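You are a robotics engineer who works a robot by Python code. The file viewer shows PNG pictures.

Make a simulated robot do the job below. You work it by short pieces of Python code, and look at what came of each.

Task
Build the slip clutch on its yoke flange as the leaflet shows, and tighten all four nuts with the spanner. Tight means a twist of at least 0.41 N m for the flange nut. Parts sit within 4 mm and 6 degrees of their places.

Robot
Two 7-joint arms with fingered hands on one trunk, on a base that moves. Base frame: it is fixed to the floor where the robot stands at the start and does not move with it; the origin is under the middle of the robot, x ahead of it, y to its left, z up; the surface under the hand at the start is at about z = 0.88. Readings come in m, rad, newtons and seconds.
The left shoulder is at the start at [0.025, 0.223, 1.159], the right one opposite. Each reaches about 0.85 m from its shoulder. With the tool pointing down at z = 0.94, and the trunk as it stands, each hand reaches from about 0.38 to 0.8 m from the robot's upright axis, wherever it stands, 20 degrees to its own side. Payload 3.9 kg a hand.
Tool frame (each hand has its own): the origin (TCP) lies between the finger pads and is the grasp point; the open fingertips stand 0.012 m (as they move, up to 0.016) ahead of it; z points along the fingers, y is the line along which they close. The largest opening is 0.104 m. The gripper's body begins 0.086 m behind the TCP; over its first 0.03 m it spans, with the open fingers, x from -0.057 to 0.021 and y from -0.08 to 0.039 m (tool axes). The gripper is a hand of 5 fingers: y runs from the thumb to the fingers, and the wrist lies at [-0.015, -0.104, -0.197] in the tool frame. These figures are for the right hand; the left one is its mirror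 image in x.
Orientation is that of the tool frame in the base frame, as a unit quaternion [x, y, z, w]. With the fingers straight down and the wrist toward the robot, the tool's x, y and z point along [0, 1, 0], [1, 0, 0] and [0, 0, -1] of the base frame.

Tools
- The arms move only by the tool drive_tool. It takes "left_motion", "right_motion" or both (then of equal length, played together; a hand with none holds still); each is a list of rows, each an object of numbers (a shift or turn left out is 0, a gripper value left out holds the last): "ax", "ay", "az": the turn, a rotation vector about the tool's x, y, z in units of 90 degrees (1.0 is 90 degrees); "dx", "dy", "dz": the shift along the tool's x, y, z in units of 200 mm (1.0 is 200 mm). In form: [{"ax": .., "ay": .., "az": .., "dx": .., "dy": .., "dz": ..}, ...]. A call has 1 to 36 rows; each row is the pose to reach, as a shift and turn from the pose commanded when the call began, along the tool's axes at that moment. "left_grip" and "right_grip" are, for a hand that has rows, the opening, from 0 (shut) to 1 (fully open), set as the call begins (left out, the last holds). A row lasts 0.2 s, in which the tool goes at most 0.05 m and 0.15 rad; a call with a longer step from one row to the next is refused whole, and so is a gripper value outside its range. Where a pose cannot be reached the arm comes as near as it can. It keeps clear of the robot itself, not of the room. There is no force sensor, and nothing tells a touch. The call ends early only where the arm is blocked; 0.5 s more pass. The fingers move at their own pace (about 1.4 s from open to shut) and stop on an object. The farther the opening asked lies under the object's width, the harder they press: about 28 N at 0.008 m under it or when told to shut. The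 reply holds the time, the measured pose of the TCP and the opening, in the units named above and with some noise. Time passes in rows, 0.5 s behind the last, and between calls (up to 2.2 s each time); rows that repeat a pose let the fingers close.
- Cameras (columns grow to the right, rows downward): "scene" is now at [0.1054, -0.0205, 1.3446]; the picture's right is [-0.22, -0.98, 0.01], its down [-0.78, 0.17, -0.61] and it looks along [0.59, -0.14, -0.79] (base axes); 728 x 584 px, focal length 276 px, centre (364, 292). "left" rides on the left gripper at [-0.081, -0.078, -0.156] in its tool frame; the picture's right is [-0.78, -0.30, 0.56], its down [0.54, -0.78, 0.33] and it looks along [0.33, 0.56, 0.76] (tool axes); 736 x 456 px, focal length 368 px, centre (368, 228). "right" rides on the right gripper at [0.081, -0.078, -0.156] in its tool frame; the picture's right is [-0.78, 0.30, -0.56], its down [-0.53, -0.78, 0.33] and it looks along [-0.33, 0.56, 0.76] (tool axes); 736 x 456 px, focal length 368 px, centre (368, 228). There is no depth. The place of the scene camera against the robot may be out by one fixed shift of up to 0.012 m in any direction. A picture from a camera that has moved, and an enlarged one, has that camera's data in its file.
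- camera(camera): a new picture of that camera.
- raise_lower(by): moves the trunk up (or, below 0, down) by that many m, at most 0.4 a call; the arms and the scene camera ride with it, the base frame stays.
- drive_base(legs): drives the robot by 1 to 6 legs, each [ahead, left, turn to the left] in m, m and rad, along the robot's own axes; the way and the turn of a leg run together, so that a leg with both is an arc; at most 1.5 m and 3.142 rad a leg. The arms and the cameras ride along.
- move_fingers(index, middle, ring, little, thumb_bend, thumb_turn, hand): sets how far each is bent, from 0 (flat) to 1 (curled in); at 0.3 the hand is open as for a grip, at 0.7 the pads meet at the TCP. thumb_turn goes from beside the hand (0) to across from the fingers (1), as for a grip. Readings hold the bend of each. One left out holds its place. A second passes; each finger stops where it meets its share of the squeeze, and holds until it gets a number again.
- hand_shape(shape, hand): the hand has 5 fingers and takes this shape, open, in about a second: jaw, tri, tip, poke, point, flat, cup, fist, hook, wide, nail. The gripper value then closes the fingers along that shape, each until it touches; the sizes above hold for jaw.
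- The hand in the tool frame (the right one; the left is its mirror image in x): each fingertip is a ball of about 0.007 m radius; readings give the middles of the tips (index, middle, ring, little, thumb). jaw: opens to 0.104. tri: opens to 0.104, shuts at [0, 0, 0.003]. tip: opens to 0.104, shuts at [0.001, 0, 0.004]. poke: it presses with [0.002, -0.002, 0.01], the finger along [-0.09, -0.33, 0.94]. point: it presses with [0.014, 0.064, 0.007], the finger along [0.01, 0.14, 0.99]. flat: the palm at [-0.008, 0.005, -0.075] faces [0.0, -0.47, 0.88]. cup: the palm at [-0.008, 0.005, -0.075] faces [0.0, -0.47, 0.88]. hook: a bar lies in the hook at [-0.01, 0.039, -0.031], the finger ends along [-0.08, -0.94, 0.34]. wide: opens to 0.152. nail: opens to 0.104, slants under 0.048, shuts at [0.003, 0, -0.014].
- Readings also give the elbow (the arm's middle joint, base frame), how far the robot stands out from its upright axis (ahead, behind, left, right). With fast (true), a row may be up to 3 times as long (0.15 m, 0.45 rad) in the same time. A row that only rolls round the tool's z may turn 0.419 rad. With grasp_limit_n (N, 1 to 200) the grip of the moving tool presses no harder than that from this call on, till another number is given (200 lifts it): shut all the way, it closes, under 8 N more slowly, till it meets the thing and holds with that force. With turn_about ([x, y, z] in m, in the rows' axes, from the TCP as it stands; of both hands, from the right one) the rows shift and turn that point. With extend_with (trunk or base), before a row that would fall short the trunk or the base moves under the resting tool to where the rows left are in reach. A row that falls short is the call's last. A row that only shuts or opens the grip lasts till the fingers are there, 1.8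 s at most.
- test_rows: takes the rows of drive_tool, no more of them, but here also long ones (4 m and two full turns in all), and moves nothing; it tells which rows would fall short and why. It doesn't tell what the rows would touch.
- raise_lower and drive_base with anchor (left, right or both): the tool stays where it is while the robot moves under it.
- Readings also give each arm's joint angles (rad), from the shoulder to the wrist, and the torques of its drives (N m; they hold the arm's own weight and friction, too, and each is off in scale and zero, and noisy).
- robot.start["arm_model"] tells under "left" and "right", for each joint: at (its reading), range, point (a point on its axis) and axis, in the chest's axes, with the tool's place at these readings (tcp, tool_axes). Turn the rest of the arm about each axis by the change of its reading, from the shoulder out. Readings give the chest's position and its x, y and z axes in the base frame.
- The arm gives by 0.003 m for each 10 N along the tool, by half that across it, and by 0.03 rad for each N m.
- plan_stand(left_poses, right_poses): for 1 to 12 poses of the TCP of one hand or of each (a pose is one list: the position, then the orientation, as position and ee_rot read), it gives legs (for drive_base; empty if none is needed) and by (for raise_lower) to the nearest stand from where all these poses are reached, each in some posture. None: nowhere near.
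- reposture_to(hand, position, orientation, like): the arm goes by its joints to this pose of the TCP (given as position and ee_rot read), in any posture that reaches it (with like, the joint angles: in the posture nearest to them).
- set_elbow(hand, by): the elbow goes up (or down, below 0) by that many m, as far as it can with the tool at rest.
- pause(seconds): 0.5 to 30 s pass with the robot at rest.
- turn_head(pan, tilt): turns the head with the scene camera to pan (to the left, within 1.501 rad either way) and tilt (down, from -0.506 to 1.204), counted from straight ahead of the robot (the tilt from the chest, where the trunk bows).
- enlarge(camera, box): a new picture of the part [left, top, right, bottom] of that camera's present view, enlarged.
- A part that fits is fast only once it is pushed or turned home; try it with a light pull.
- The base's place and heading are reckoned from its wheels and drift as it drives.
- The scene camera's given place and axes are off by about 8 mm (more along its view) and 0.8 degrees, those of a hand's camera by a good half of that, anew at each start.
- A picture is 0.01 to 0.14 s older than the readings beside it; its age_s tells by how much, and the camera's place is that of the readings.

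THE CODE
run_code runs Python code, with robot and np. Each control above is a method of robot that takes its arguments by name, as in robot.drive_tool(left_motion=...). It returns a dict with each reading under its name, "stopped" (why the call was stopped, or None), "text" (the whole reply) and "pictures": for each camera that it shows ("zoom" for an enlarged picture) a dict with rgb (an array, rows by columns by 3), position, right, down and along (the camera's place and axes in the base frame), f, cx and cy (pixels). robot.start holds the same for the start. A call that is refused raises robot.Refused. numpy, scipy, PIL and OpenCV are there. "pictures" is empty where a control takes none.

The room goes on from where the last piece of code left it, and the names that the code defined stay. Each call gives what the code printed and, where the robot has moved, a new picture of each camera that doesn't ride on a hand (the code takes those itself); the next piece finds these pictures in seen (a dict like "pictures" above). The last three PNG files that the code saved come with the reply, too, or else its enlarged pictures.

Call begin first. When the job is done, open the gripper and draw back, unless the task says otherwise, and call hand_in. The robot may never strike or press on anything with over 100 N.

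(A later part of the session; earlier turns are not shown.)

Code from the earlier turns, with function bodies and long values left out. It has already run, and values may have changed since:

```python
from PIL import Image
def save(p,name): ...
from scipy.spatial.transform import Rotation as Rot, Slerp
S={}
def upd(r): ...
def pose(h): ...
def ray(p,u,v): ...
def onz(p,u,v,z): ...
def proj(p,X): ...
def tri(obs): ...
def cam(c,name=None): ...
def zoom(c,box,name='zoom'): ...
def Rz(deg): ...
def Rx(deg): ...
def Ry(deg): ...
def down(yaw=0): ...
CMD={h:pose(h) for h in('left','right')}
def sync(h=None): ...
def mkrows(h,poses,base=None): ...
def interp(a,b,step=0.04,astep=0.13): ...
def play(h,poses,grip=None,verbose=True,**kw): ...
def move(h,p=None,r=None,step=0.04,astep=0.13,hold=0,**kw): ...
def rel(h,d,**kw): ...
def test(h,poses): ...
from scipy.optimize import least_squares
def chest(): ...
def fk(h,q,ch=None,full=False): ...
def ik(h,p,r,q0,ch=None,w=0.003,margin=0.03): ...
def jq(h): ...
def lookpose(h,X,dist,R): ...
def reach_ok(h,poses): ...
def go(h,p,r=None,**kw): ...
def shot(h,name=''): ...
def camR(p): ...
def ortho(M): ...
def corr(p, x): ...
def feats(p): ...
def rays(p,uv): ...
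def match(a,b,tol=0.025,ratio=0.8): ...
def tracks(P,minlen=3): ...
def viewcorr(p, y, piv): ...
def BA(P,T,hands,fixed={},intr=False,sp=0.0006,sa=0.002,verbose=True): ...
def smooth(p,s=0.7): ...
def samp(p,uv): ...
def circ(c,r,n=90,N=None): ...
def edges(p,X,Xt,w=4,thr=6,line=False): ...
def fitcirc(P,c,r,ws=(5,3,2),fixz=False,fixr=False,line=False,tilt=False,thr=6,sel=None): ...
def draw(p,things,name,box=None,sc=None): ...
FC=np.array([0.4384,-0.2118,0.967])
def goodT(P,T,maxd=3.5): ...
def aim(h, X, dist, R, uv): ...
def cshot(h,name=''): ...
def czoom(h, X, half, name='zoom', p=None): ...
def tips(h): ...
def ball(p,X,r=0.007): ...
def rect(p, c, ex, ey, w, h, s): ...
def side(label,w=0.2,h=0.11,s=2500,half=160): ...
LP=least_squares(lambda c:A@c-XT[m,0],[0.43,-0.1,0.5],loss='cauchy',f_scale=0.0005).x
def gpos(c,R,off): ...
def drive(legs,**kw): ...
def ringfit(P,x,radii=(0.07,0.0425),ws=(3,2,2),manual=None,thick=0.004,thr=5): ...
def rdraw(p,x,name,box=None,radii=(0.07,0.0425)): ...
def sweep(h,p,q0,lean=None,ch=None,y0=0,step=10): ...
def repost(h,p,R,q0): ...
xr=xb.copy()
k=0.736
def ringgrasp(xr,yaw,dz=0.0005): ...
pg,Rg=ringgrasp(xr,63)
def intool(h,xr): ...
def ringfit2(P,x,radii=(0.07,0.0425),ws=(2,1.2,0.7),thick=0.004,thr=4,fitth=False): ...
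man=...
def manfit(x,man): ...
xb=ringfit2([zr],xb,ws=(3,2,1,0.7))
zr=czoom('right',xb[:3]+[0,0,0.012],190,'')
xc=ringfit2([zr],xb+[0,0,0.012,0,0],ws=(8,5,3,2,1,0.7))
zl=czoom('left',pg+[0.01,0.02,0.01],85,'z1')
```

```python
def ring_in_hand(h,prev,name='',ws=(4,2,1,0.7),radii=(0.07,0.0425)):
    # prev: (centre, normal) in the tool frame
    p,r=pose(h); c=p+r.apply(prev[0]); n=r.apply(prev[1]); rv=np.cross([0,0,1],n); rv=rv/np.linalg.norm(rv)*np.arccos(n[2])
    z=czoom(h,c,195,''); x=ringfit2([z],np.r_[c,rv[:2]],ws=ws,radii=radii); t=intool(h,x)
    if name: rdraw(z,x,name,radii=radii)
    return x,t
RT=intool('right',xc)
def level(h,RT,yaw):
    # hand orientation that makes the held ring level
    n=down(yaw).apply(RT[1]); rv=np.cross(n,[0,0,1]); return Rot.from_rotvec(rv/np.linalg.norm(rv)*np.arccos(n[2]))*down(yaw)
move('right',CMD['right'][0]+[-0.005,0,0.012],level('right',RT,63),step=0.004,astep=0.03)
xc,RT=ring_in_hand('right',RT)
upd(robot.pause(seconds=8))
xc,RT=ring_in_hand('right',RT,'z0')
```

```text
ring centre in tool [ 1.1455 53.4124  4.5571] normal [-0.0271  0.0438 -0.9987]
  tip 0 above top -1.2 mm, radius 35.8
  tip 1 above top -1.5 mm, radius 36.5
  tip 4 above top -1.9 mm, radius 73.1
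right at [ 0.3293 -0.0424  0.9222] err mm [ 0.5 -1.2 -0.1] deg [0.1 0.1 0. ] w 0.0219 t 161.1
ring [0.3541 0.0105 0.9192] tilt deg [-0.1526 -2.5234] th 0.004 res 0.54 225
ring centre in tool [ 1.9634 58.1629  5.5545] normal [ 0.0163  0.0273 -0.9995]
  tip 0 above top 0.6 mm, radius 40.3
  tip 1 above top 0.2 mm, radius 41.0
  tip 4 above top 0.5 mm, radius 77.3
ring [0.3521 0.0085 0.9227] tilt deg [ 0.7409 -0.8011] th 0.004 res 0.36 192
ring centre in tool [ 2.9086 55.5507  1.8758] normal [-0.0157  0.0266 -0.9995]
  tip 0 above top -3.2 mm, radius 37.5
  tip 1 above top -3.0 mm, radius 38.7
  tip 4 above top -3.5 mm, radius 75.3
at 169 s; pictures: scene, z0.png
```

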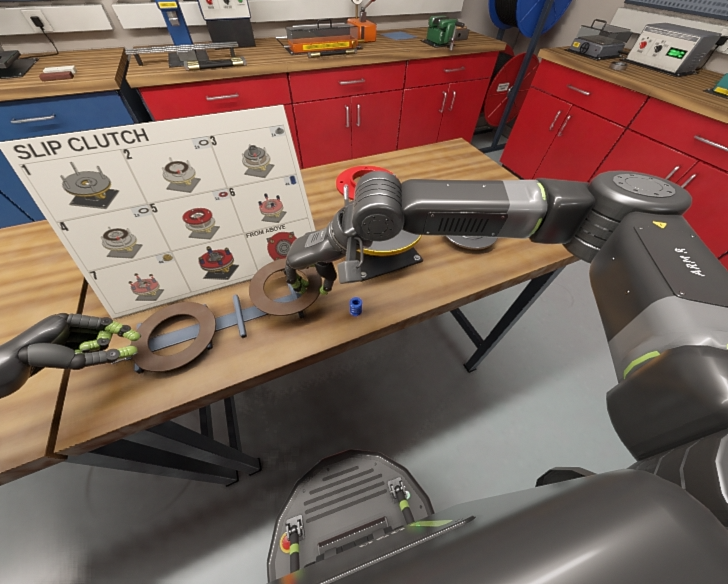

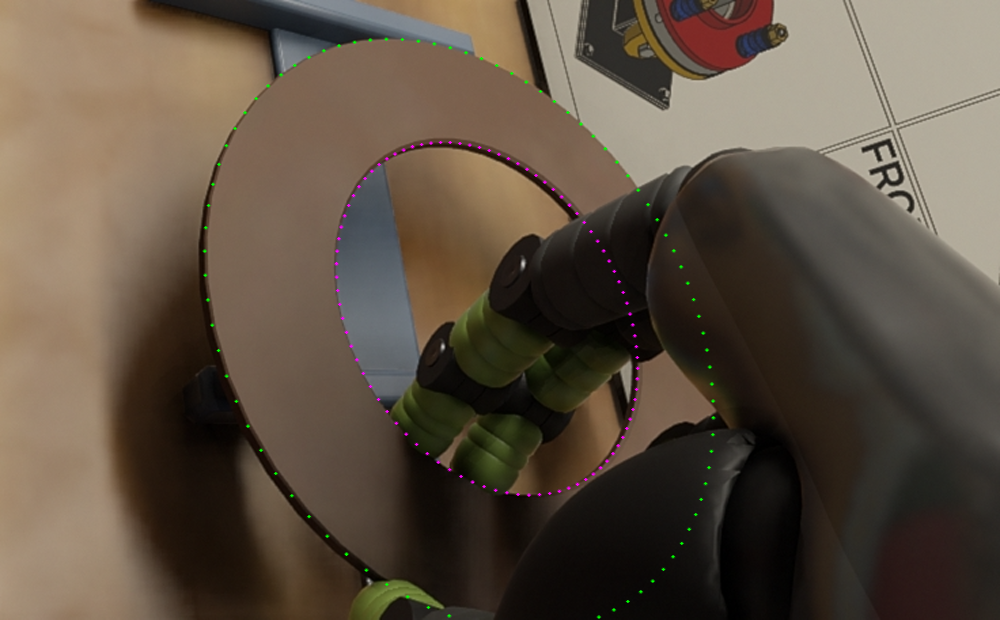

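```python
def face_edges(p,X,Xin,w,thr=5):
    u=proj(p,X); t=np.roll(u,-1,0)-np.roll(u,1,0); t/=np.linalg.norm(t,axis=1,keepdims=True); n=np.c_[-t[:,1],t[:,0]]
    n*=np.sign(((u-proj(p,Xin))*n).sum(1))[:,None]   # outward from the face
    s=np.arange(-w-1,w+1.01,0.25); v=sum(samp(p,u[:,None]+s[None,:,None]*n[:,None]+j*t[:,None]) for j in(-1.5,0,1.5))/3
    g=np.linalg.norm(v[:,8:]-v[:,:-8],axis=2); ss=s[4:-4]
    pk=(g[:,1:-1]>=g[:,2:])&(g[:,1:-1]>g[:,:-2])&(g[:,1:-1]>thr)
    k=pk.argmax(1); ok=pk.any(1); e=u+ss[1:-1][k][:,None]*n; H,W=p['rgb'].shape[:2]
    ok&=(e[:,0]>3)&(e[:,0]<W-3)&(e[:,1]>3)&(e[:,1]<H-3)
    return e,n,ok,v[:,0]
def isbrown(c): return (c[:,0]>c[:,1]*1.2)&(c[:,0]<c[:,1]*1.8)&(c[:,1]>c[:,2]*1.05)&(c[:,0]>35)
def isred(c): return (c[:,0]>c[:,1]*2)&(c[:,0]>60)
def facefit(P,x,circles=((0.0699,0,-1),(0.0425,0,1)),ws=(10,6,4,3),col=isbrown,thr=5,tilt=True,verbose=True,prior=None):
    # circles: radius, height over the reference plane, side on which the face lies
    x=np.array(x,float)[:5]; x0=x.copy()
    def N(x): return Rot.from_rotvec([x[3],x[4],0])
    def pts(x,r,hh): return circ(x[:3]+N(x).apply([0,0,hh]),r,180,N(x))
    pw=np.array([0,0,0,1e5*(not tilt),1e5*(not tilt)]) if prior is None else np.array(prior)
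    for w in ws:
        E=[]
        for p in P:
            for r,hh,sd in circles:
                e,n,ok,c=face_edges(p,pts(x,r,hh),pts(x,r+sd*0.002,hh),w,thr)
                if col: ok&=col(c)
                E.append((p,r,hh,e,n,ok))
        def f(x): return np.concatenate([((proj(p,pts(x,r,hh))-e)*n).sum(1)[ok] for p,r,hh,e,n,ok in E]+[(x-x0)*pw])
        s=least_squares(f,x,loss='cauchy',f_scale=max(0.5,w/6),x_scale=[1e-3]*3+[1e-2]*2); x=s.x
    if verbose: print('fit',x[:3],'tilt deg',np.degrees(x[3:5]).round(2),'res',np.median(np.abs(s.fun)).round(2),len(s.fun))
    return x
zr=czoom('right',xc[:3],195,''); zl=czoom('left',xc[:3],105,'')
xa=facefit([zr],xc); intool('right',xa); xb=facefit([zl],xc,ws=(14,10,6,4,3)); xd=facefit([zl,zr],xa); RT=intool('right',xa)
rdraw(zr,xa,'z0'); rdraw(zl,xb,'z1');
```

```text
fit [0.3516 0.0079 0.9247] tilt deg [-0.33 -0.94] res 0.53 193
ring centre in tool [ 3.1175 54.8965 -0.1082] normal [-0.0051  0.0421 -0.9991]
  tip 0 above top -5.7 mm, radius 36.7
  tip 1 above top -5.7 mm, radius 38.0
  tip 4 above top -6.6 mm, radius 74.5
fit [0.3551 0.0073 0.9219] tilt deg [ 0.29 -1.19] res 0.41 308
fit [0.3535 0.0094 0.9233] tilt deg [ 0.22 -0.83] res 0.52 437
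ring centre in tool [ 3.1175 54.8965 -0.1082] normal [-0.0051  0.0421 -0.9991]
  tip 0 above top -5.7 mm, radius 36.7
  tip 1 above top -5.7 mm, radius 38.0
  tip 4 above top -6.6 mm, radius 74.5
at 169 s; pictures: z0.png, z1.png
```

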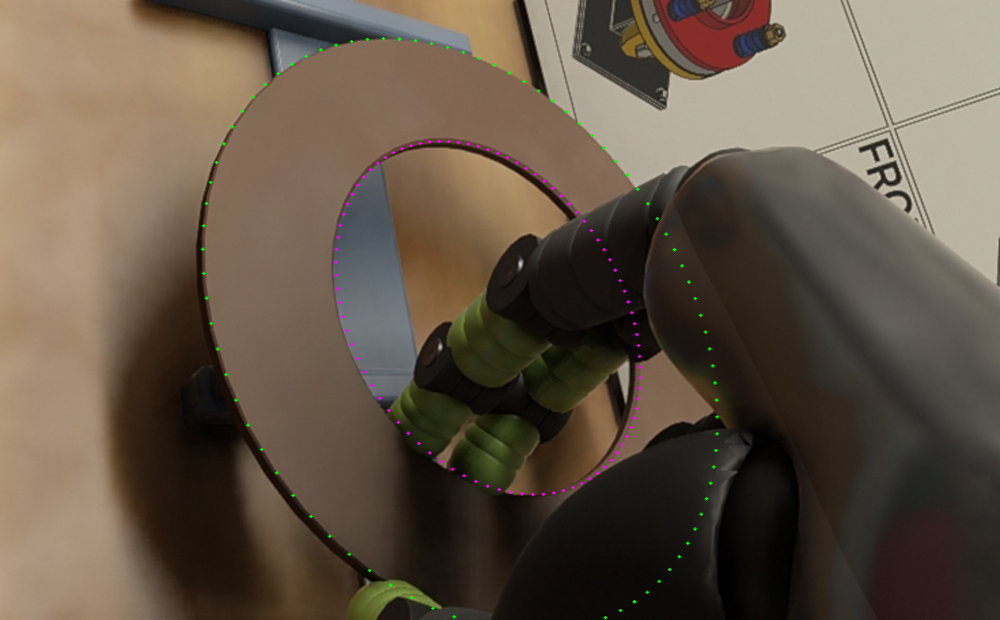

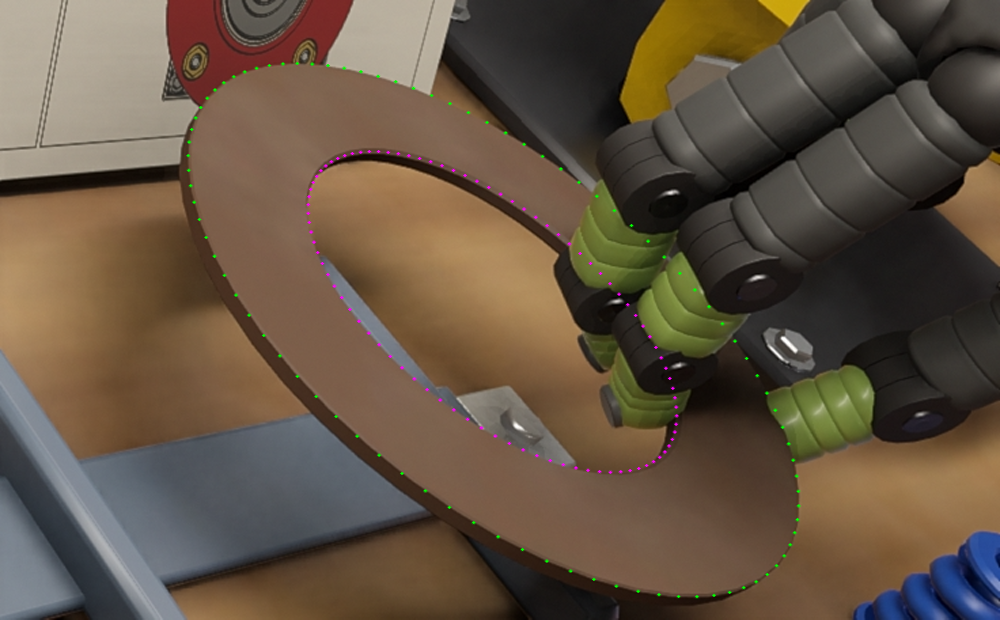

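```python
def face_edges(p,X,Xin,w,thr=5):
    u=proj(p,X); t=np.roll(u,-1,0)-np.roll(u,1,0); t/=np.linalg.norm(t,axis=1,keepdims=True); n=np.c_[-t[:,1],t[:,0]]
    n*=np.sign(((u-proj(p,Xin))*n).sum(1))[:,None]
    s=np.arange(-w-2,w+2.01,0.25); v=sum(samp(p,u[:,None]+s[None,:,None]*n[:,None]+j*t[:,None]) for j in(-1.5,0,1.5))/3
    g=np.linalg.norm(v[:,6:]-v[:,:-6],axis=2); ss=s[3:-3]
    pk=(g[:,1:-1]>=g[:,2:])&(g[:,1:-1]>g[:,:-2])&(g[:,1:-1]>np.maximum(thr,0.33*g.max(1,keepdims=True)))
    k=pk.argmax(1); ok=pk.any(1); e=u+ss[1:-1][k][:,None]*n; H,W=p['rgb'].shape[:2]
    ok&=(e[:,0]>3)&(e[:,0]<W-3)&(e[:,1]>3)&(e[:,1]<H-3)
    return e,n,ok,v[:,0]
def isbrown(c): return (c[:,0]>c[:,1]*1.1)&(c[:,0]<c[:,1]*1.8)&(c[:,1]>c[:,2]*1.0)&(c[:,0]>30)
xa=facefit([zr],xc); RT=intool('right',xa); xb=facefit([zl],xc,ws=(14,10,6,4,3)); xd=facefit([zl,zr],xa)
im=zr['rgb'].copy()
for r_,sd in((0.0699,-1),(0.0425,1)):
    N=Rot.from_rotvec([xa[3],xa[4],0]); e,n,ok,c=face_edges(zr,circ(xa[:3],r_,180,N),circ(xa[:3],r_+sd*0.002,180,N),3); ok&=isbrown(c)
    d=((proj(zr,circ(xa[:3],r_,180,N))-e)*n).sum(1); print(r_,np.round(np.where(ok,d,np.nan)[::4],1))
rdraw(zr,xa,'z0');
```

```text
fit [0.3524 0.0089 0.9229] tilt deg [ 0.52 -0.8 ] res 0.69 206
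ring centre in tool [ 2.908  56.1099  1.7716] normal [-0.0139  0.0301 -0.9995]
  tip 0 above top -3.4 mm, radius 38.0
  tip 1 above top -3.3 mm, radius 39.2
  tip 4 above top -3.9 mm, radius 75.9
fit [0.3549 0.0076 0.922 ] tilt deg [ 0.32 -1.14] res 0.3 308
fit [0.3537 0.0095 0.9229] tilt deg [ 0.72 -0.8 ] res 1.08 476
0.0699 [ nan  nan  nan  nan  nan  0.   0.  -0.2  0.  -0.2  0.3  0.5 -1.5  0.5
  0.5  0.2  0.5 -0.2  2.   1.5  0.5 -0.5 -1.  -0.3 -0.2 -0.2 -0.2  0.
 -0.2  0.   1.8  nan  nan  nan  nan  nan  nan  nan  nan  nan  nan  nan
  nan  1.8  0.7]
0.0425 [ nan  nan  nan  nan  nan  nan  2.   2.   2.   2.   2.   2.   2.   2.
  2.3  2.2  2.2  2.5  2.3  2.5  2.5  2.5  3.   3.   1.5  1.7  1.5  1.7
  2.5  nan  nan  nan  nan  nan  nan  3.5  4.   1.   0.5  0.2  0.   0.
 -0.5 -0.5  nan]
at 169 s; pictures: z0.png
```

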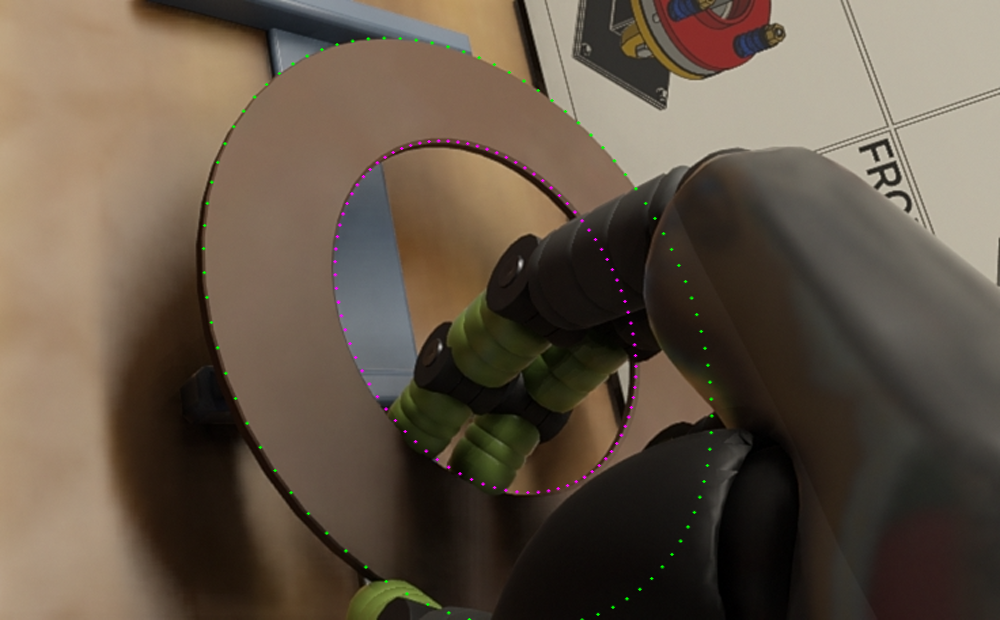

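```python
RC_=((0.0699,0,-1),(0.0432,0,1))
for ri in(0.043,0.0432,0.0435):
    xa=facefit([zr],xa,circles=((0.0699,0,-1),(ri,0,1)),ws=(5,4,3)); xb=facefit([zl],xb,circles=((0.0699,0,-1),(ri,0,1)),ws=(5,4,3))
def ring_in_hand(h,prev,name='',ws=(10,6,4,3),circles=RC_,col=isbrown,half=195):
    p,r=pose(h); c=p+r.apply(prev[0]); n=r.apply(prev[1]); rv=np.cross([0,0,1],n); rv=rv/np.linalg.norm(rv)*np.arccos(n[2])
    z=czoom(h,c,half,''); x=facefit([z],np.r_[c,rv[:2]],ws=ws,circles=circles,col=col); t=intool(h,x)
    if name: rdraw(z,x,name,radii=[c[0] for c in circles])
    return x,t,z
xa,RT,zr=ring_in_hand('right',RT)
def heldpose(c,R,RT): return np.array(c)-R.apply(RT[0])
R1=level('right',RT,63); R2=level('right',RT,7)
path=[(heldpose([0.335,0.0,1.075],R1,RT),R1),(heldpose([0.40,-0.2,1.075],R2,RT),R2)]
ps=interp(CMD['right'],path[0],0.015,0.05)+interp(path[0],path[1],0.015,0.06); print(len(ps),test('right',ps[:36]).split('\n')[0])
```

```text
fit [0.3525 0.0093 0.9224] tilt deg [ 0.91 -0.7 ] res 0.41 206
fit [0.3548 0.0079 0.9222] tilt deg [ 0.37 -1.13] res 0.48 308
fit [0.3529 0.0095 0.9219] tilt deg [ 0.97 -0.89] res 0.27 206
fit [0.3549 0.0077 0.9221] tilt deg [ 0.33 -1.14] res 0.45 308
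fit [0.3533 0.0098 0.9212] tilt deg [ 1.19 -0.97] res 0.45 206
fit [0.3553 0.0069 0.9217] tilt deg [ 0.21 -1.14] res 0.44 305
fit [0.3528 0.0095 0.9219] tilt deg [ 0.92 -0.89] res 0.31 250
ring centre in tool [ 2.7687 56.8073  2.7489] normal [-0.0157  0.023  -0.9996]
  tip 0 above top -2.2 mm, radius 38.8
  tip 1 above top -2.1 mm, radius 39.9
  tip 4 above top -2.4 mm, radius 76.6
28 every row is in reach
at 169 s; pictures: scene, 312_zoom.png
```

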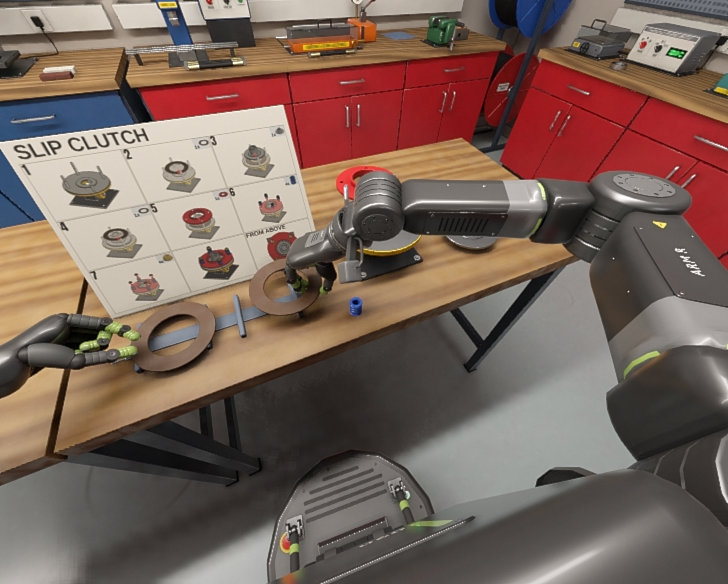

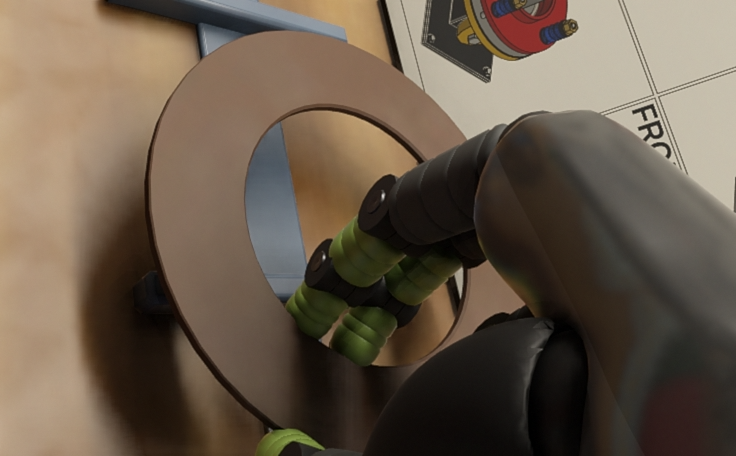

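```python
play('right',ps)
rel('left',[0,0,0.08])
p,R=aim('left',FC+[0,0,0.02],0.42,Rx(-40)*down(0),(590,230)); print(p)
go('left',p,R)
xa,RT,zr=ring_in_hand('right',RT,'z0'); ql=cshot('left','z1')
```

```text
right at [ 0.3438 -0.2103  1.0773] err mm [-0.1 -0.7  0.8] deg [-0.1  0.3  0.2] w 0.023 t 175.6
left at [0.2775 0.2514 1.0293] err mm [-0.9  1.  -0.8] deg [-0.  -0.1 -0.1] w 0.0116 t 176.5
[0.3818 0.0416 1.0861]
left at [0.3817 0.0401 1.0846] err mm [-0.1 -1.5 -1.5] deg [-0.4  0.2  0.2] w 0.0116 t 178.2
fit [ 0.3994 -0.201   1.0713] tilt deg [-1.03  0.42] res 0.48 262
ring centre in tool [ 1.9185 55.8951  6.0796] normal [ 0.0002  0.0268 -0.9996]
  tip 0 above top 1.1 mm, radius 38.1
  tip 1 above top 1.0 mm, radius 38.8
  tip 4 above top 0.6 mm, radius 75.8
at 178 s; pictures: scene, z0.png, z1.png
```

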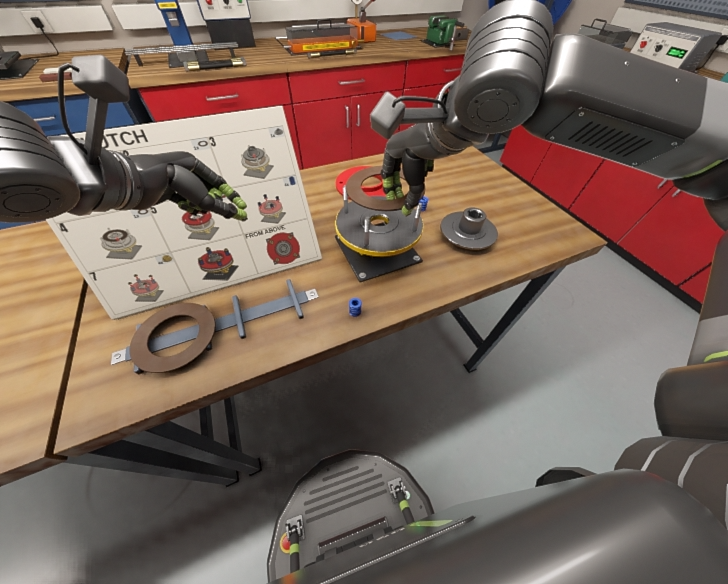

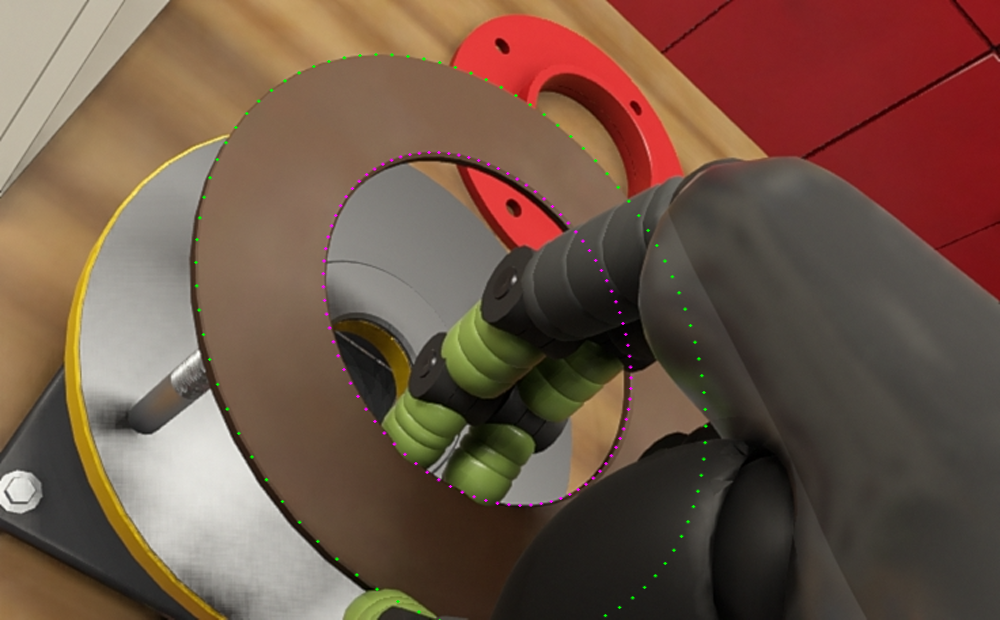

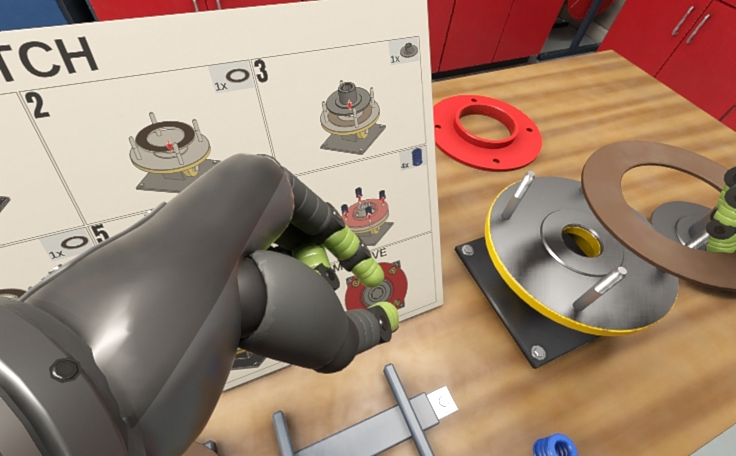

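```python
zl=czoom('left',[0.425,-0.2,1.01],135,'',ql)
xb=facefit([zl],xa,circles=RC_,ws=(16,10,6,4,3)); intool('right',xb)
fb=fitcirc([zl],[0.4391,-0.2116,0.968],0.0213,ws=(10,6,4),fixr=True); print('bore',fb)
fb2=fitcirc([zl],[0.4391,-0.2116,0.9672],0.0409,ws=(10,6,4),fixr=True,fixz=True,line=True); print('boss',fb2)
STUD_A=np.radians(51.6+90*np.arange(4))
def studs(c,z=1.028,r=0.079,a=None): 
    a=STUD_A if a is None else a
    return np.c_[c[0]+r*np.cos(a),c[1]+r*np.sin(a),z+0*a]
draw(zl,[circ(xb[:3],0.07,90,Rot.from_rotvec([xb[3],xb[4],0])),circ(fb2[0][:3],0.0409),circ(fb2[0][:3]-[0,0,0.002],0.095)]+list(studs(fb2[0])),'z0');
draw(zr,[circ(fb2[0][:3],0.0409),circ(fb2[0][:3]-[0,0,0.002],0.095,200)]+list(studs(fb2[0],0.965)),'z1');
```

```text
fit [ 0.3969 -0.2007  1.0749] tilt deg [-0.46  1.71] res 0.58 210
ring centre in tool [ 2.4593 53.5335  2.3428] normal [-0.0125  0.048  -0.9988]
  tip 0 above top -3.4 mm, radius 35.5
  tip 1 above top -3.3 mm, radius 36.5
  tip 4 above top -4.5 mm, radius 73.2
bore (array([ 0.4475, -0.2339,  0.9457,  0.0213]), 0.32, 119)
boss (array([ 0.4382, -0.2136,  0.9672,  0.0407]), 0.47, 107)
at 178 s; pictures: z0.png, z1.png
```

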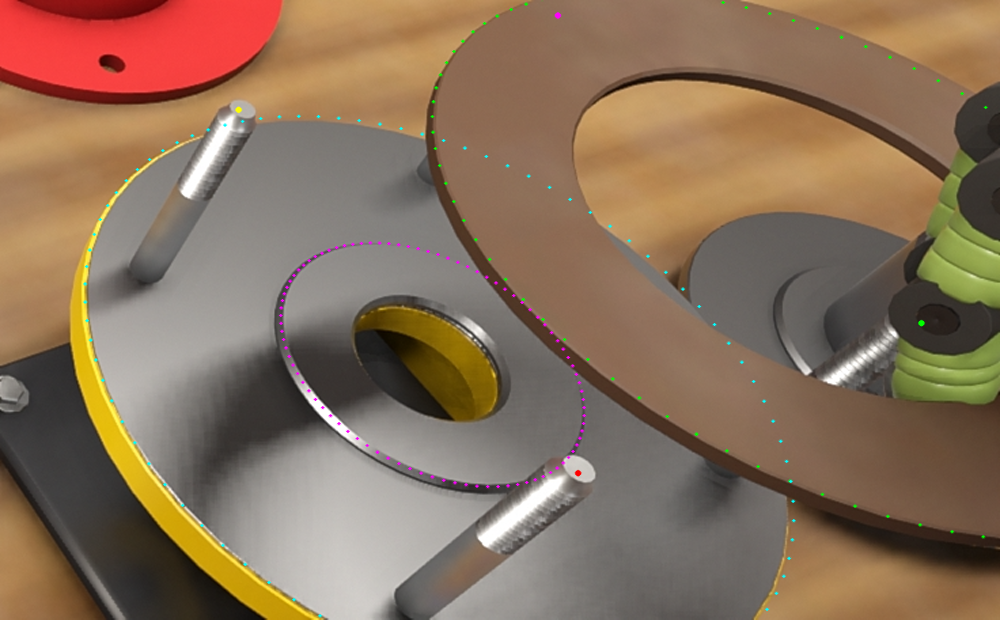

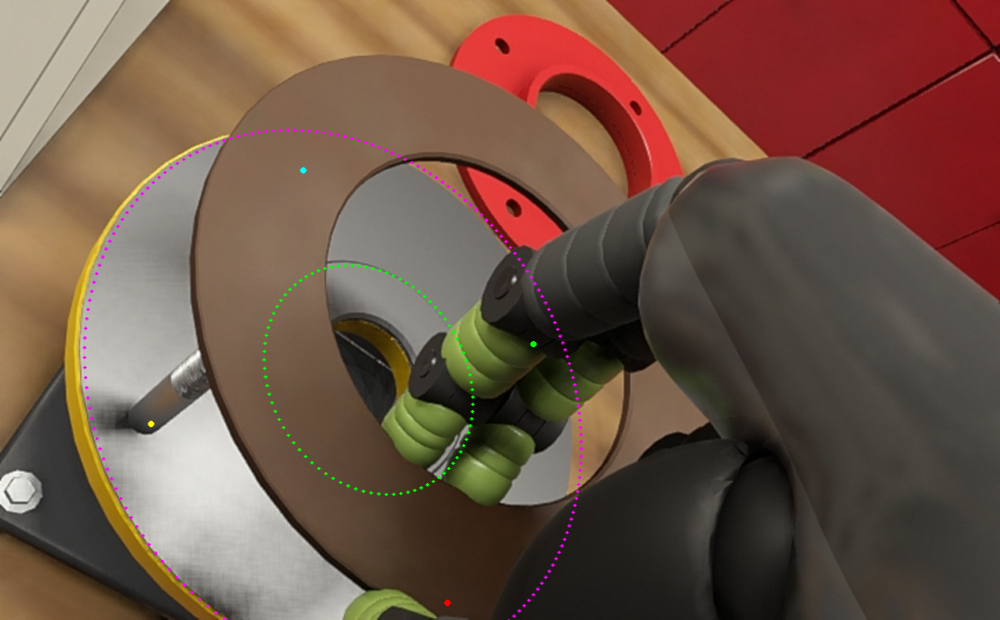

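```python
FC=np.array([0.4378,-0.2127,0.965])
RT=(np.array([0.0023,0.055,0.0035]),np.array([-0.007,0.033,-0.9994]))
R2=level('right',RT,7)
move('right',heldpose([FC[0],FC[1],1.05],R2,RT),R2,step=0.012)
move('right',heldpose([FC[0],FC[1],0.992],R2,RT),R2,step=0.008)
xa,RT2,zr=ring_in_hand('right',RT,'')
zl=czoom('left',FC+[0,0,0.02],115,'')
xb=facefit([zl],xa,circles=RC_,ws=(12,8,6,4,3))
for z_ in(zr,zl):
    print(fitcirc([z_],FC+[0,0,0.0022],0.0407,ws=(6,4,3),fixr=True,fixz=True,line=True),fitcirc([z_],FC,0.095,ws=(6,4,3),fixr=True,fixz=True))
draw(zr,[circ(xa[:3],0.07,90,Rot.from_rotvec([xa[3],xa[4],0])),circ(FC+[0,0,0.0022],0.0407),circ(FC,0.095,180)],'z0');
draw(zl,[circ(xb[:3],0.07,90,Rot.from_rotvec([xb[3],xb[4],0])),circ(FC+[0,0,0.0022],0.0407),circ(FC,0.095,180)],'z1');
```

```text
right at [ 0.3821 -0.2223  1.0515] err mm [-1.3 -0.6 -0.2] deg [-0.  -0.1 -0.2] w 0.023 t 180.4
right at [ 0.3849 -0.2226  0.9935] err mm [ 1.5 -0.9 -0.2] deg [-0.   0.  -0.2] w 0.023 t 182.6
fit [ 0.4387 -0.2139  0.9904] tilt deg [-0.23  0.36] res 0.53 263
ring centre in tool [ 2.2775 54.3242  4.8955] normal [-0.0044  0.0403 -0.9992]
  tip 0 above top -0.6 mm, radius 36.5
  tip 1 above top -0.6 mm, radius 37.4
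  tip 4 above top -1.5 mm, radius 74.2
fit [ 0.4387 -0.215   0.9907] tilt deg [-0.61  0.41] res 0.47 320
(array([ 0.4395, -0.2122,  0.9672,  0.0407]), 0.25, 46) (array([ 0.4395, -0.2124,  0.965 ,  0.095 ]), 0.5, 54)
(array([ 0.4395, -0.2128,  0.9672,  0.0407]), 0.25, 50) (array([ 0.4383, -0.2132,  0.965 ,  0.095 ]), 0.8, 57)
at 183 s; pictures: scene, z0.png, z1.png
```

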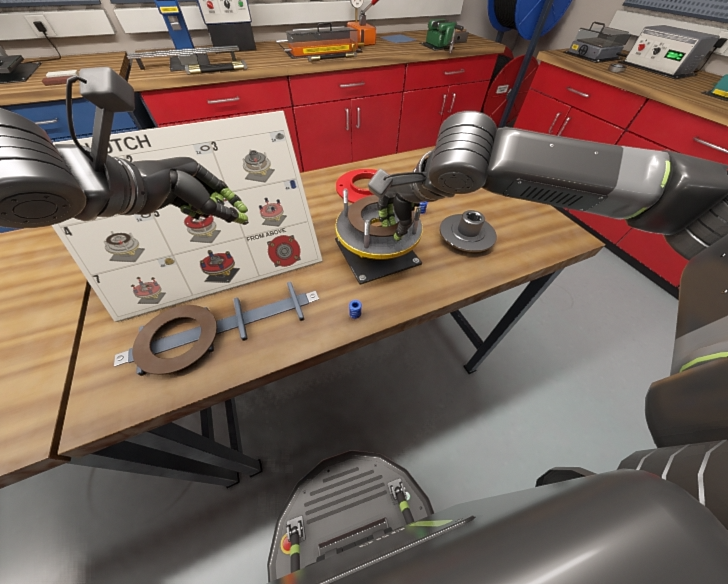

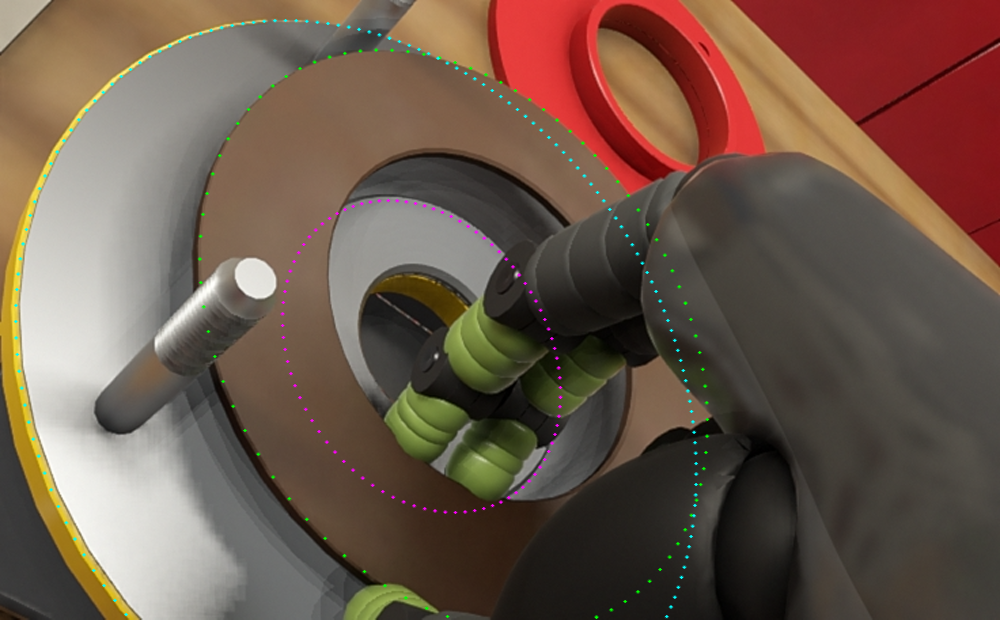

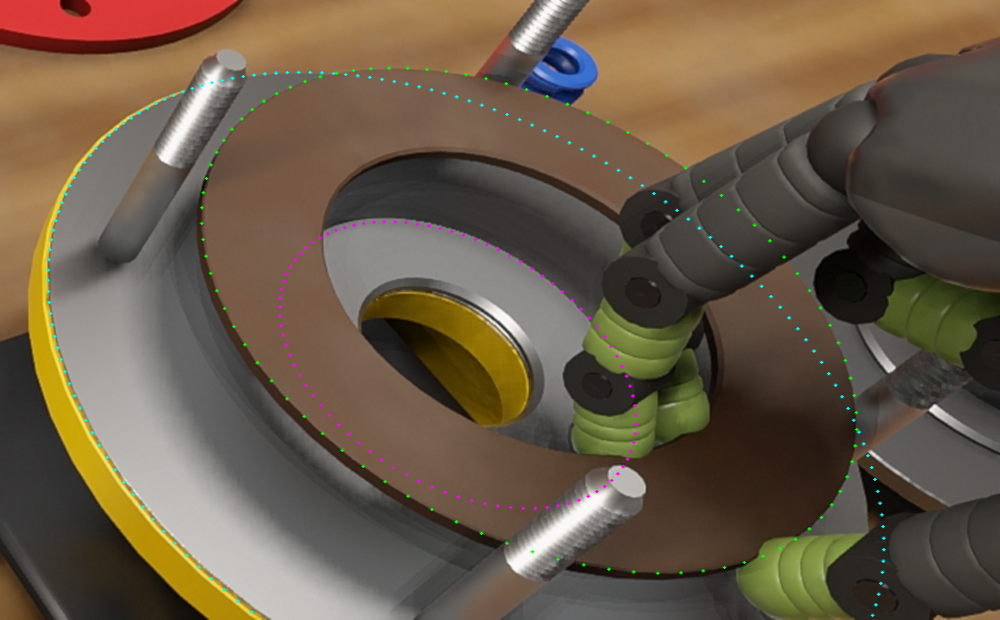

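```python
RT=RT2; R3=level('right',RT,-5)
tgt=np.array([0.4390,-0.2118,0.990])
move('right',heldpose(tgt,R3,RT),R3,step=0.004,astep=0.05)
tgt[2]=0.9775
move('right',heldpose(tgt,R3,RT),R3,step=0.003,hold=1); print(tips('right')[[0,1,4]])
xa,RT2,zr=ring_in_hand('right',RT,'')
zl=czoom('left',FC+[0,0,0.02],115,'')
xb=facefit([zl],xa,circles=RC_,ws=(12,8,6,4,3))
for z_ in(zr,zl):
    print(fitcirc([z_],FC+[0,0,0.0022],0.0407,ws=(6,4,3),fixr=True,fixz=True,line=True),fitcirc([z_],FC,0.095,ws=(6,4,3),fixr=True,fixz=True))
save(zr,'z0.png');save(zl,'z1.png')
```

```text
right at [ 0.385  -0.2098  0.9916] err mm [ 0.5 -0.5 -1.1] deg [-0.1  0.2 -0. ] w 0.023 t 184.1
right at [ 0.3853 -0.2084  0.9791] err mm [ 0.8  0.9 -1.1] deg [-0.1  0.   0.1] w 0.023 t 185.5
[[ 0.4048 -0.2005  0.9758]
 [ 0.4031 -0.218   0.9758]
 [ 0.3657 -0.2064  0.9749]]
fit [ 0.4391 -0.2135  0.9783] tilt deg [-1.08  0.63] res 0.32 243
ring centre in tool [-0.4358 53.9902  2.947 ] normal [ 0.013   0.0491 -0.9987]
  tip 0 above top -2.7 mm, radius 36.7
  tip 1 above top -3.0 mm, radius 36.3
  tip 4 above top -4.1 mm, radius 73.7
fit [ 0.4403 -0.2127  0.9785] tilt deg [-0.48  0.36] res 0.48 307
(array([ 0.438 , -0.2134,  0.9672,  0.0407]), 0.27, 63) (array([ 0.4354, -0.2136,  0.965 ,  0.095 ]), 0.44, 51)
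(array([ 0.4396, -0.2128,  0.9672,  0.0407]), 0.21, 50) (array([ 0.4375, -0.212 ,  0.965 ,  0.095 ]), 0.58, 72)
at 185 s; pictures: scene, z0.png, z1.png
```

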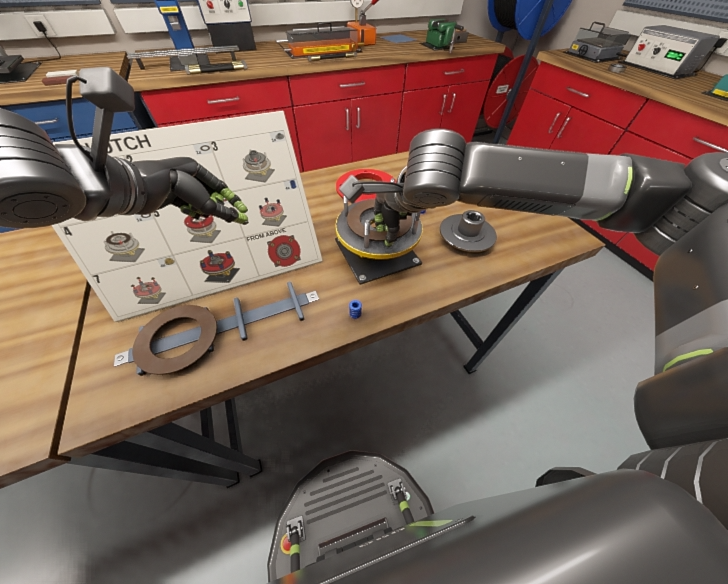

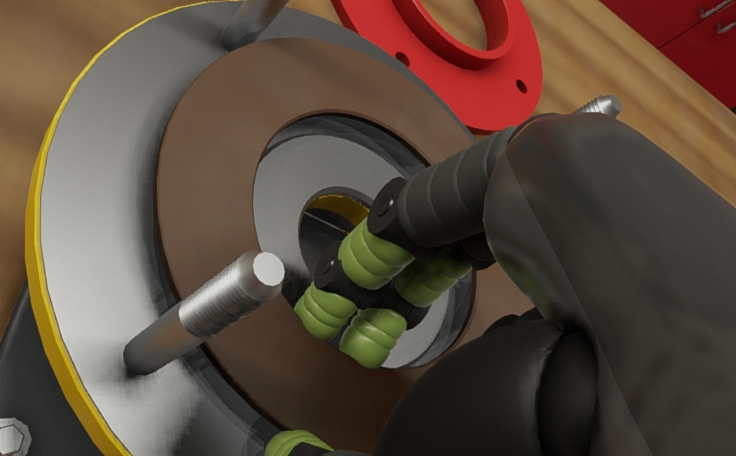

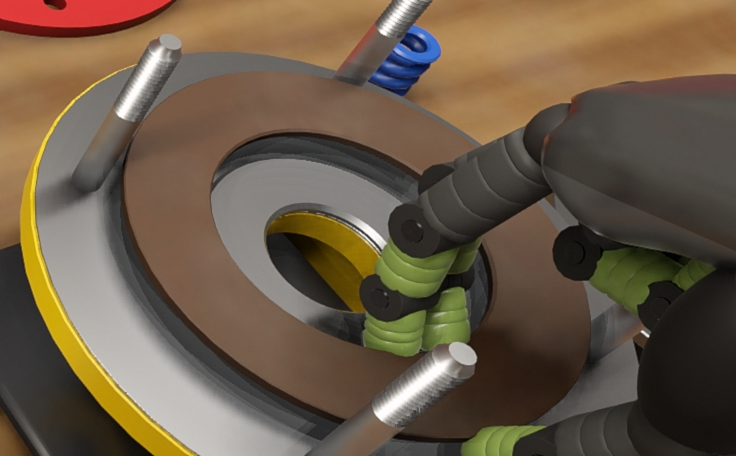

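```python
rel('right',[-0.0017,0,0.0003],hold=1)
move('right',grip=0.34,hold=5)
zl=czoom('left',FC+[0,0,0.01],100,'z0')
rel('right',[0,0,0.09],step=0.015)
go('right',[0.36,-0.26,1.09],down(0))
zr=czoom('right',FC,150,'z1'); zl=czoom('left',FC,90,'z2')
x0=np.r_[FC+[0,0,0.004],0,0]
for z_ in(zr,zl):
    facefit([z_],x0,circles=RC_,ws=(12,8,6,4,3)); print(fitcirc([z_],FC+[0,0,0.0022],0.0407,ws=(6,4,3),fixr=True,fixz=True,line=True))
```

```text
right at [ 0.3831 -0.2088  0.9804] err mm [ 0.3  0.5 -0.1] deg [-0.1  0.   0.1] w 0.023 t 186.1
right at [ 0.3831 -0.2088  0.9806] err mm [0.3 0.5 0.1] deg [-0.1  0.   0.1] w 0.0351 t 188.2
right at [ 0.3828 -0.2087  1.0693] err mm [-0.   0.6 -1.2] deg [-0.1  0.   0.1] w 0.0351 t 189.8
right at [ 0.359  -0.2601  1.0889] err mm [-1.  -0.1 -1.1] deg [-0.1  0.2  0.3] w 0.0351 t 190.9
fit [ 0.4384 -0.2128  0.9687] tilt deg [-0.25  0.24] res 0.37 346
(array([ 0.4395, -0.213 ,  0.9672,  0.0409]), 0.23, 126)
fit [ 0.4381 -0.2138  0.9677] tilt deg [-0.12 -0.03] res 0.45 309
(array([ 0.4388, -0.2141,  0.9667,  0.0407]), 0.37, 116)
at 191 s; pictures: scene, z0.png, z1.png, z2.png
```

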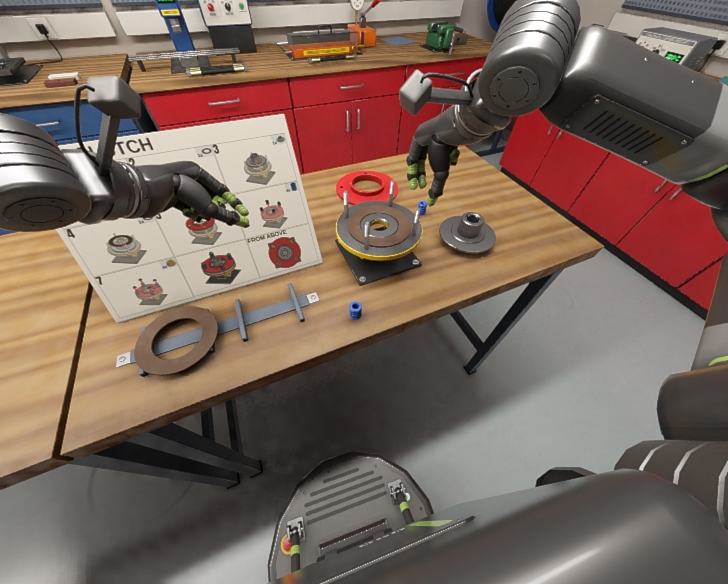

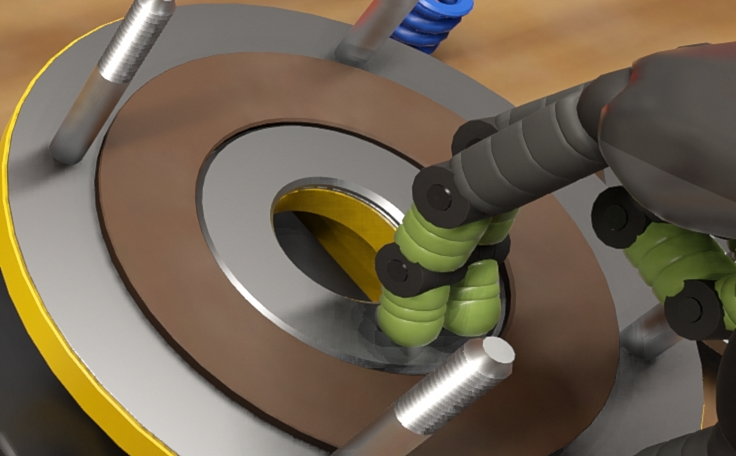

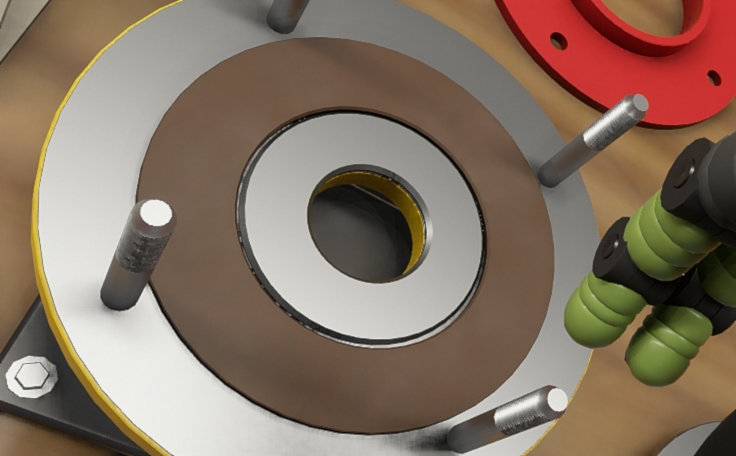

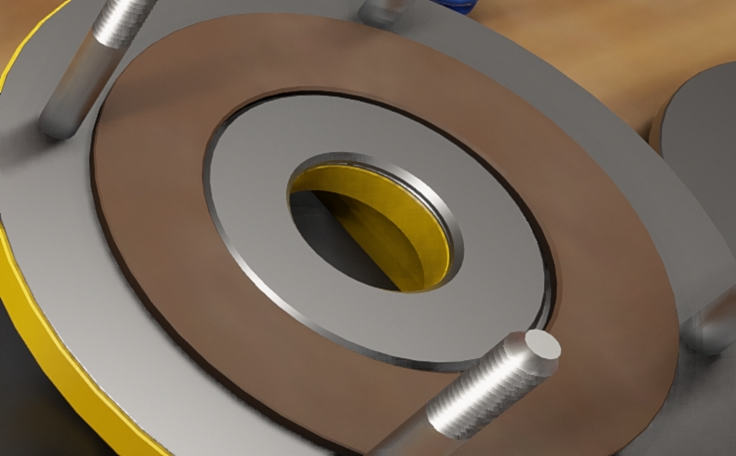

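```python
FC=np.array([0.4385,-0.213,0.9645])
HUB=np.array([0.4272,-0.450,0.898])
move('right',grip=0.8,verbose=False)
HV=[]
for R,d in[(down(-10),0.33),(Rx(25)*down(10),0.30)]:
    p,R=lookpose('right',HUB+[0,0,0.02],d,R); print(p); go('right',p,R); HV.append(czoom('right',HUB+[0,0,0.02],140,''))
fs=[fitcirc(HV,HUB,0.07,ws=(8,5,3)),fitcirc(HV,HUB+[0,0,0.002],0.041,ws=(6,4,3),line=True),fitcirc(HV,HUB+[0,0,0.043],0.026,ws=(10,6,4,3))]
for f in fs: print(f)
for i in(0,1): draw(HV[i],[circ(f[0][:3],f[0][3]) for f in fs],f'z{i}')
```

```text
[ 0.3722 -0.5006  1.0673]
right at [ 0.3715 -0.5008  1.0673] err mm [-0.7 -0.2 -0. ] deg [0.2 0.1 0. ] w 0.0837 t 193.8
[ 0.4042 -0.5615  1.0001]
right at [ 0.4037 -0.5633  0.9983] err mm [-0.5 -1.8 -1.8] deg [ 0.4 -0.3  0.1] w 0.0837 t 195.3
(array([ 0.426 , -0.4504,  0.9005,  0.0692]), 0.22, 138)
(array([ 0.4259, -0.4506,  0.9041,  0.0404]), 0.46, 177)
(array([ 0.4268, -0.4495,  0.9429,  0.0255]), 0.26, 174)
at 195 s; pictures: scene, z0.png, z1.png
```

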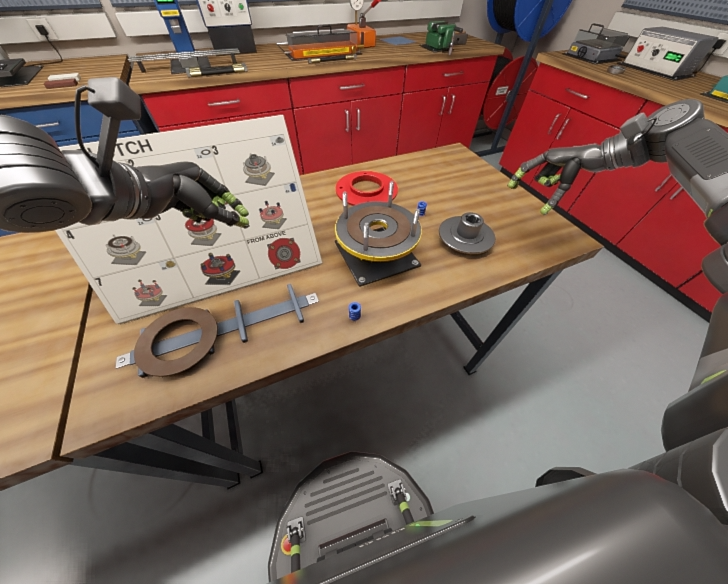

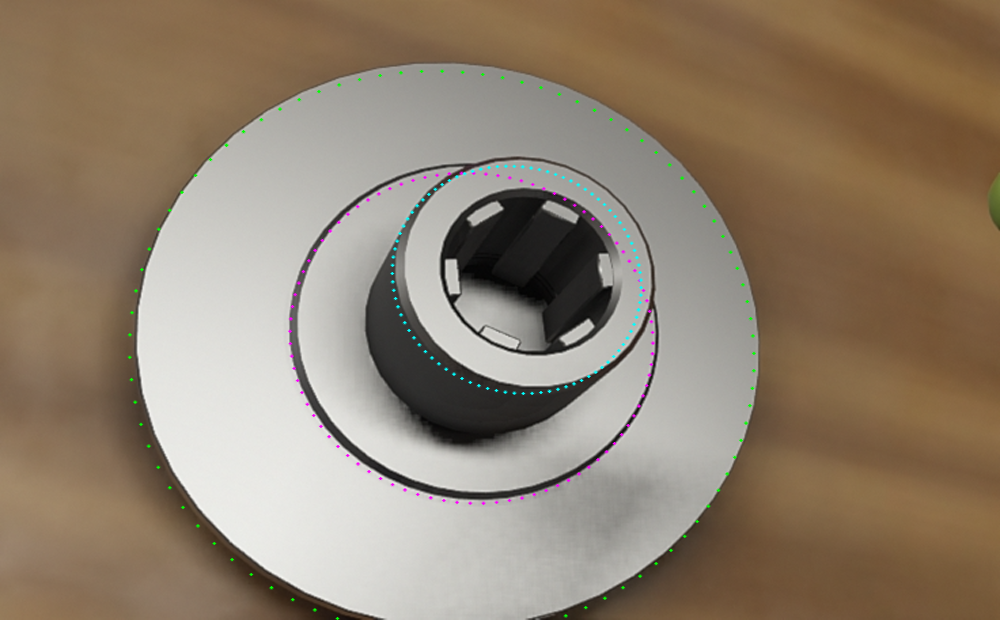

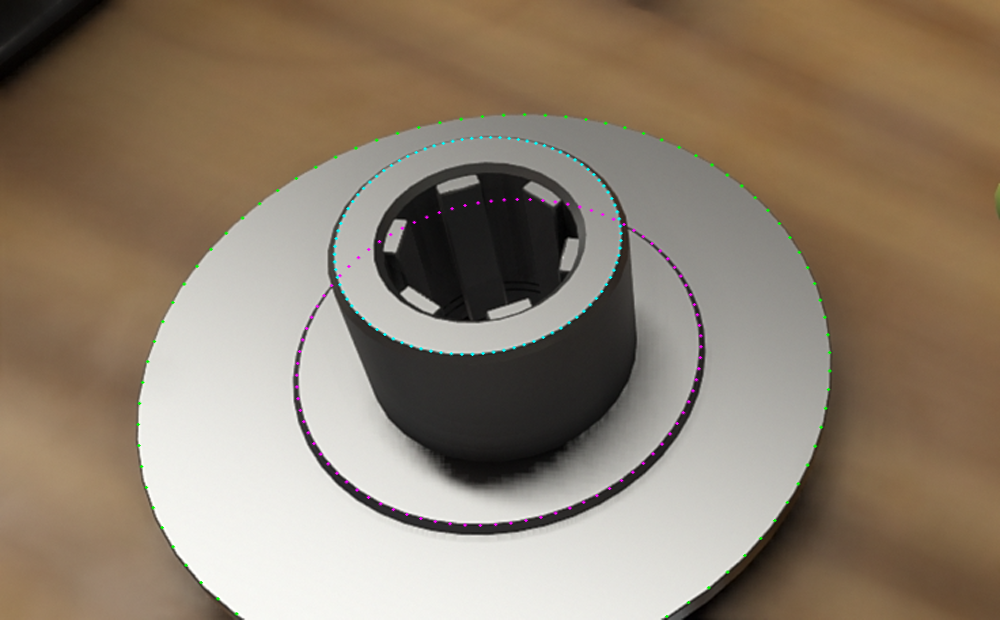

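```python
LN=np.array([1,-LP[1],-LP[2]]);LN/=np.linalg.norm(LN)
def onleaf(p,u,v):
    o,d=ray(p,u,v); return o+d*((np.array([LP[0],0,0.88])-o)@LN)/(d@LN)
lx=np.array([-LP[1],-1,0]);lx/=np.linalg.norm(lx); ly=np.cross(LN,lx); print(ly)
ql=cshot('left','')
for i,(u,v) in enumerate([(350,115)]):
    X=onleaf(ql,u,v); z_=czoom('left',X,80,'',ql); Image.fromarray(rect(z_,X,lx,ly,0.1,0.08,8000)).save('z0.png')
qs=cshot('scene','')
for i,(u,v) in enumerate([(287,254),(218,268)]):
    X=onleaf(qs,u,v); z_=czoom('scene',X,45,'',qs); Image.fromarray(rect(z_,X,lx,ly,0.12,0.1,7000)).save(f'z{i+1}.png')
```

```text
[-0.4962 -0.0571 -0.8663]
at 195 s; pictures: z0.png, z1.png, z2.png
```

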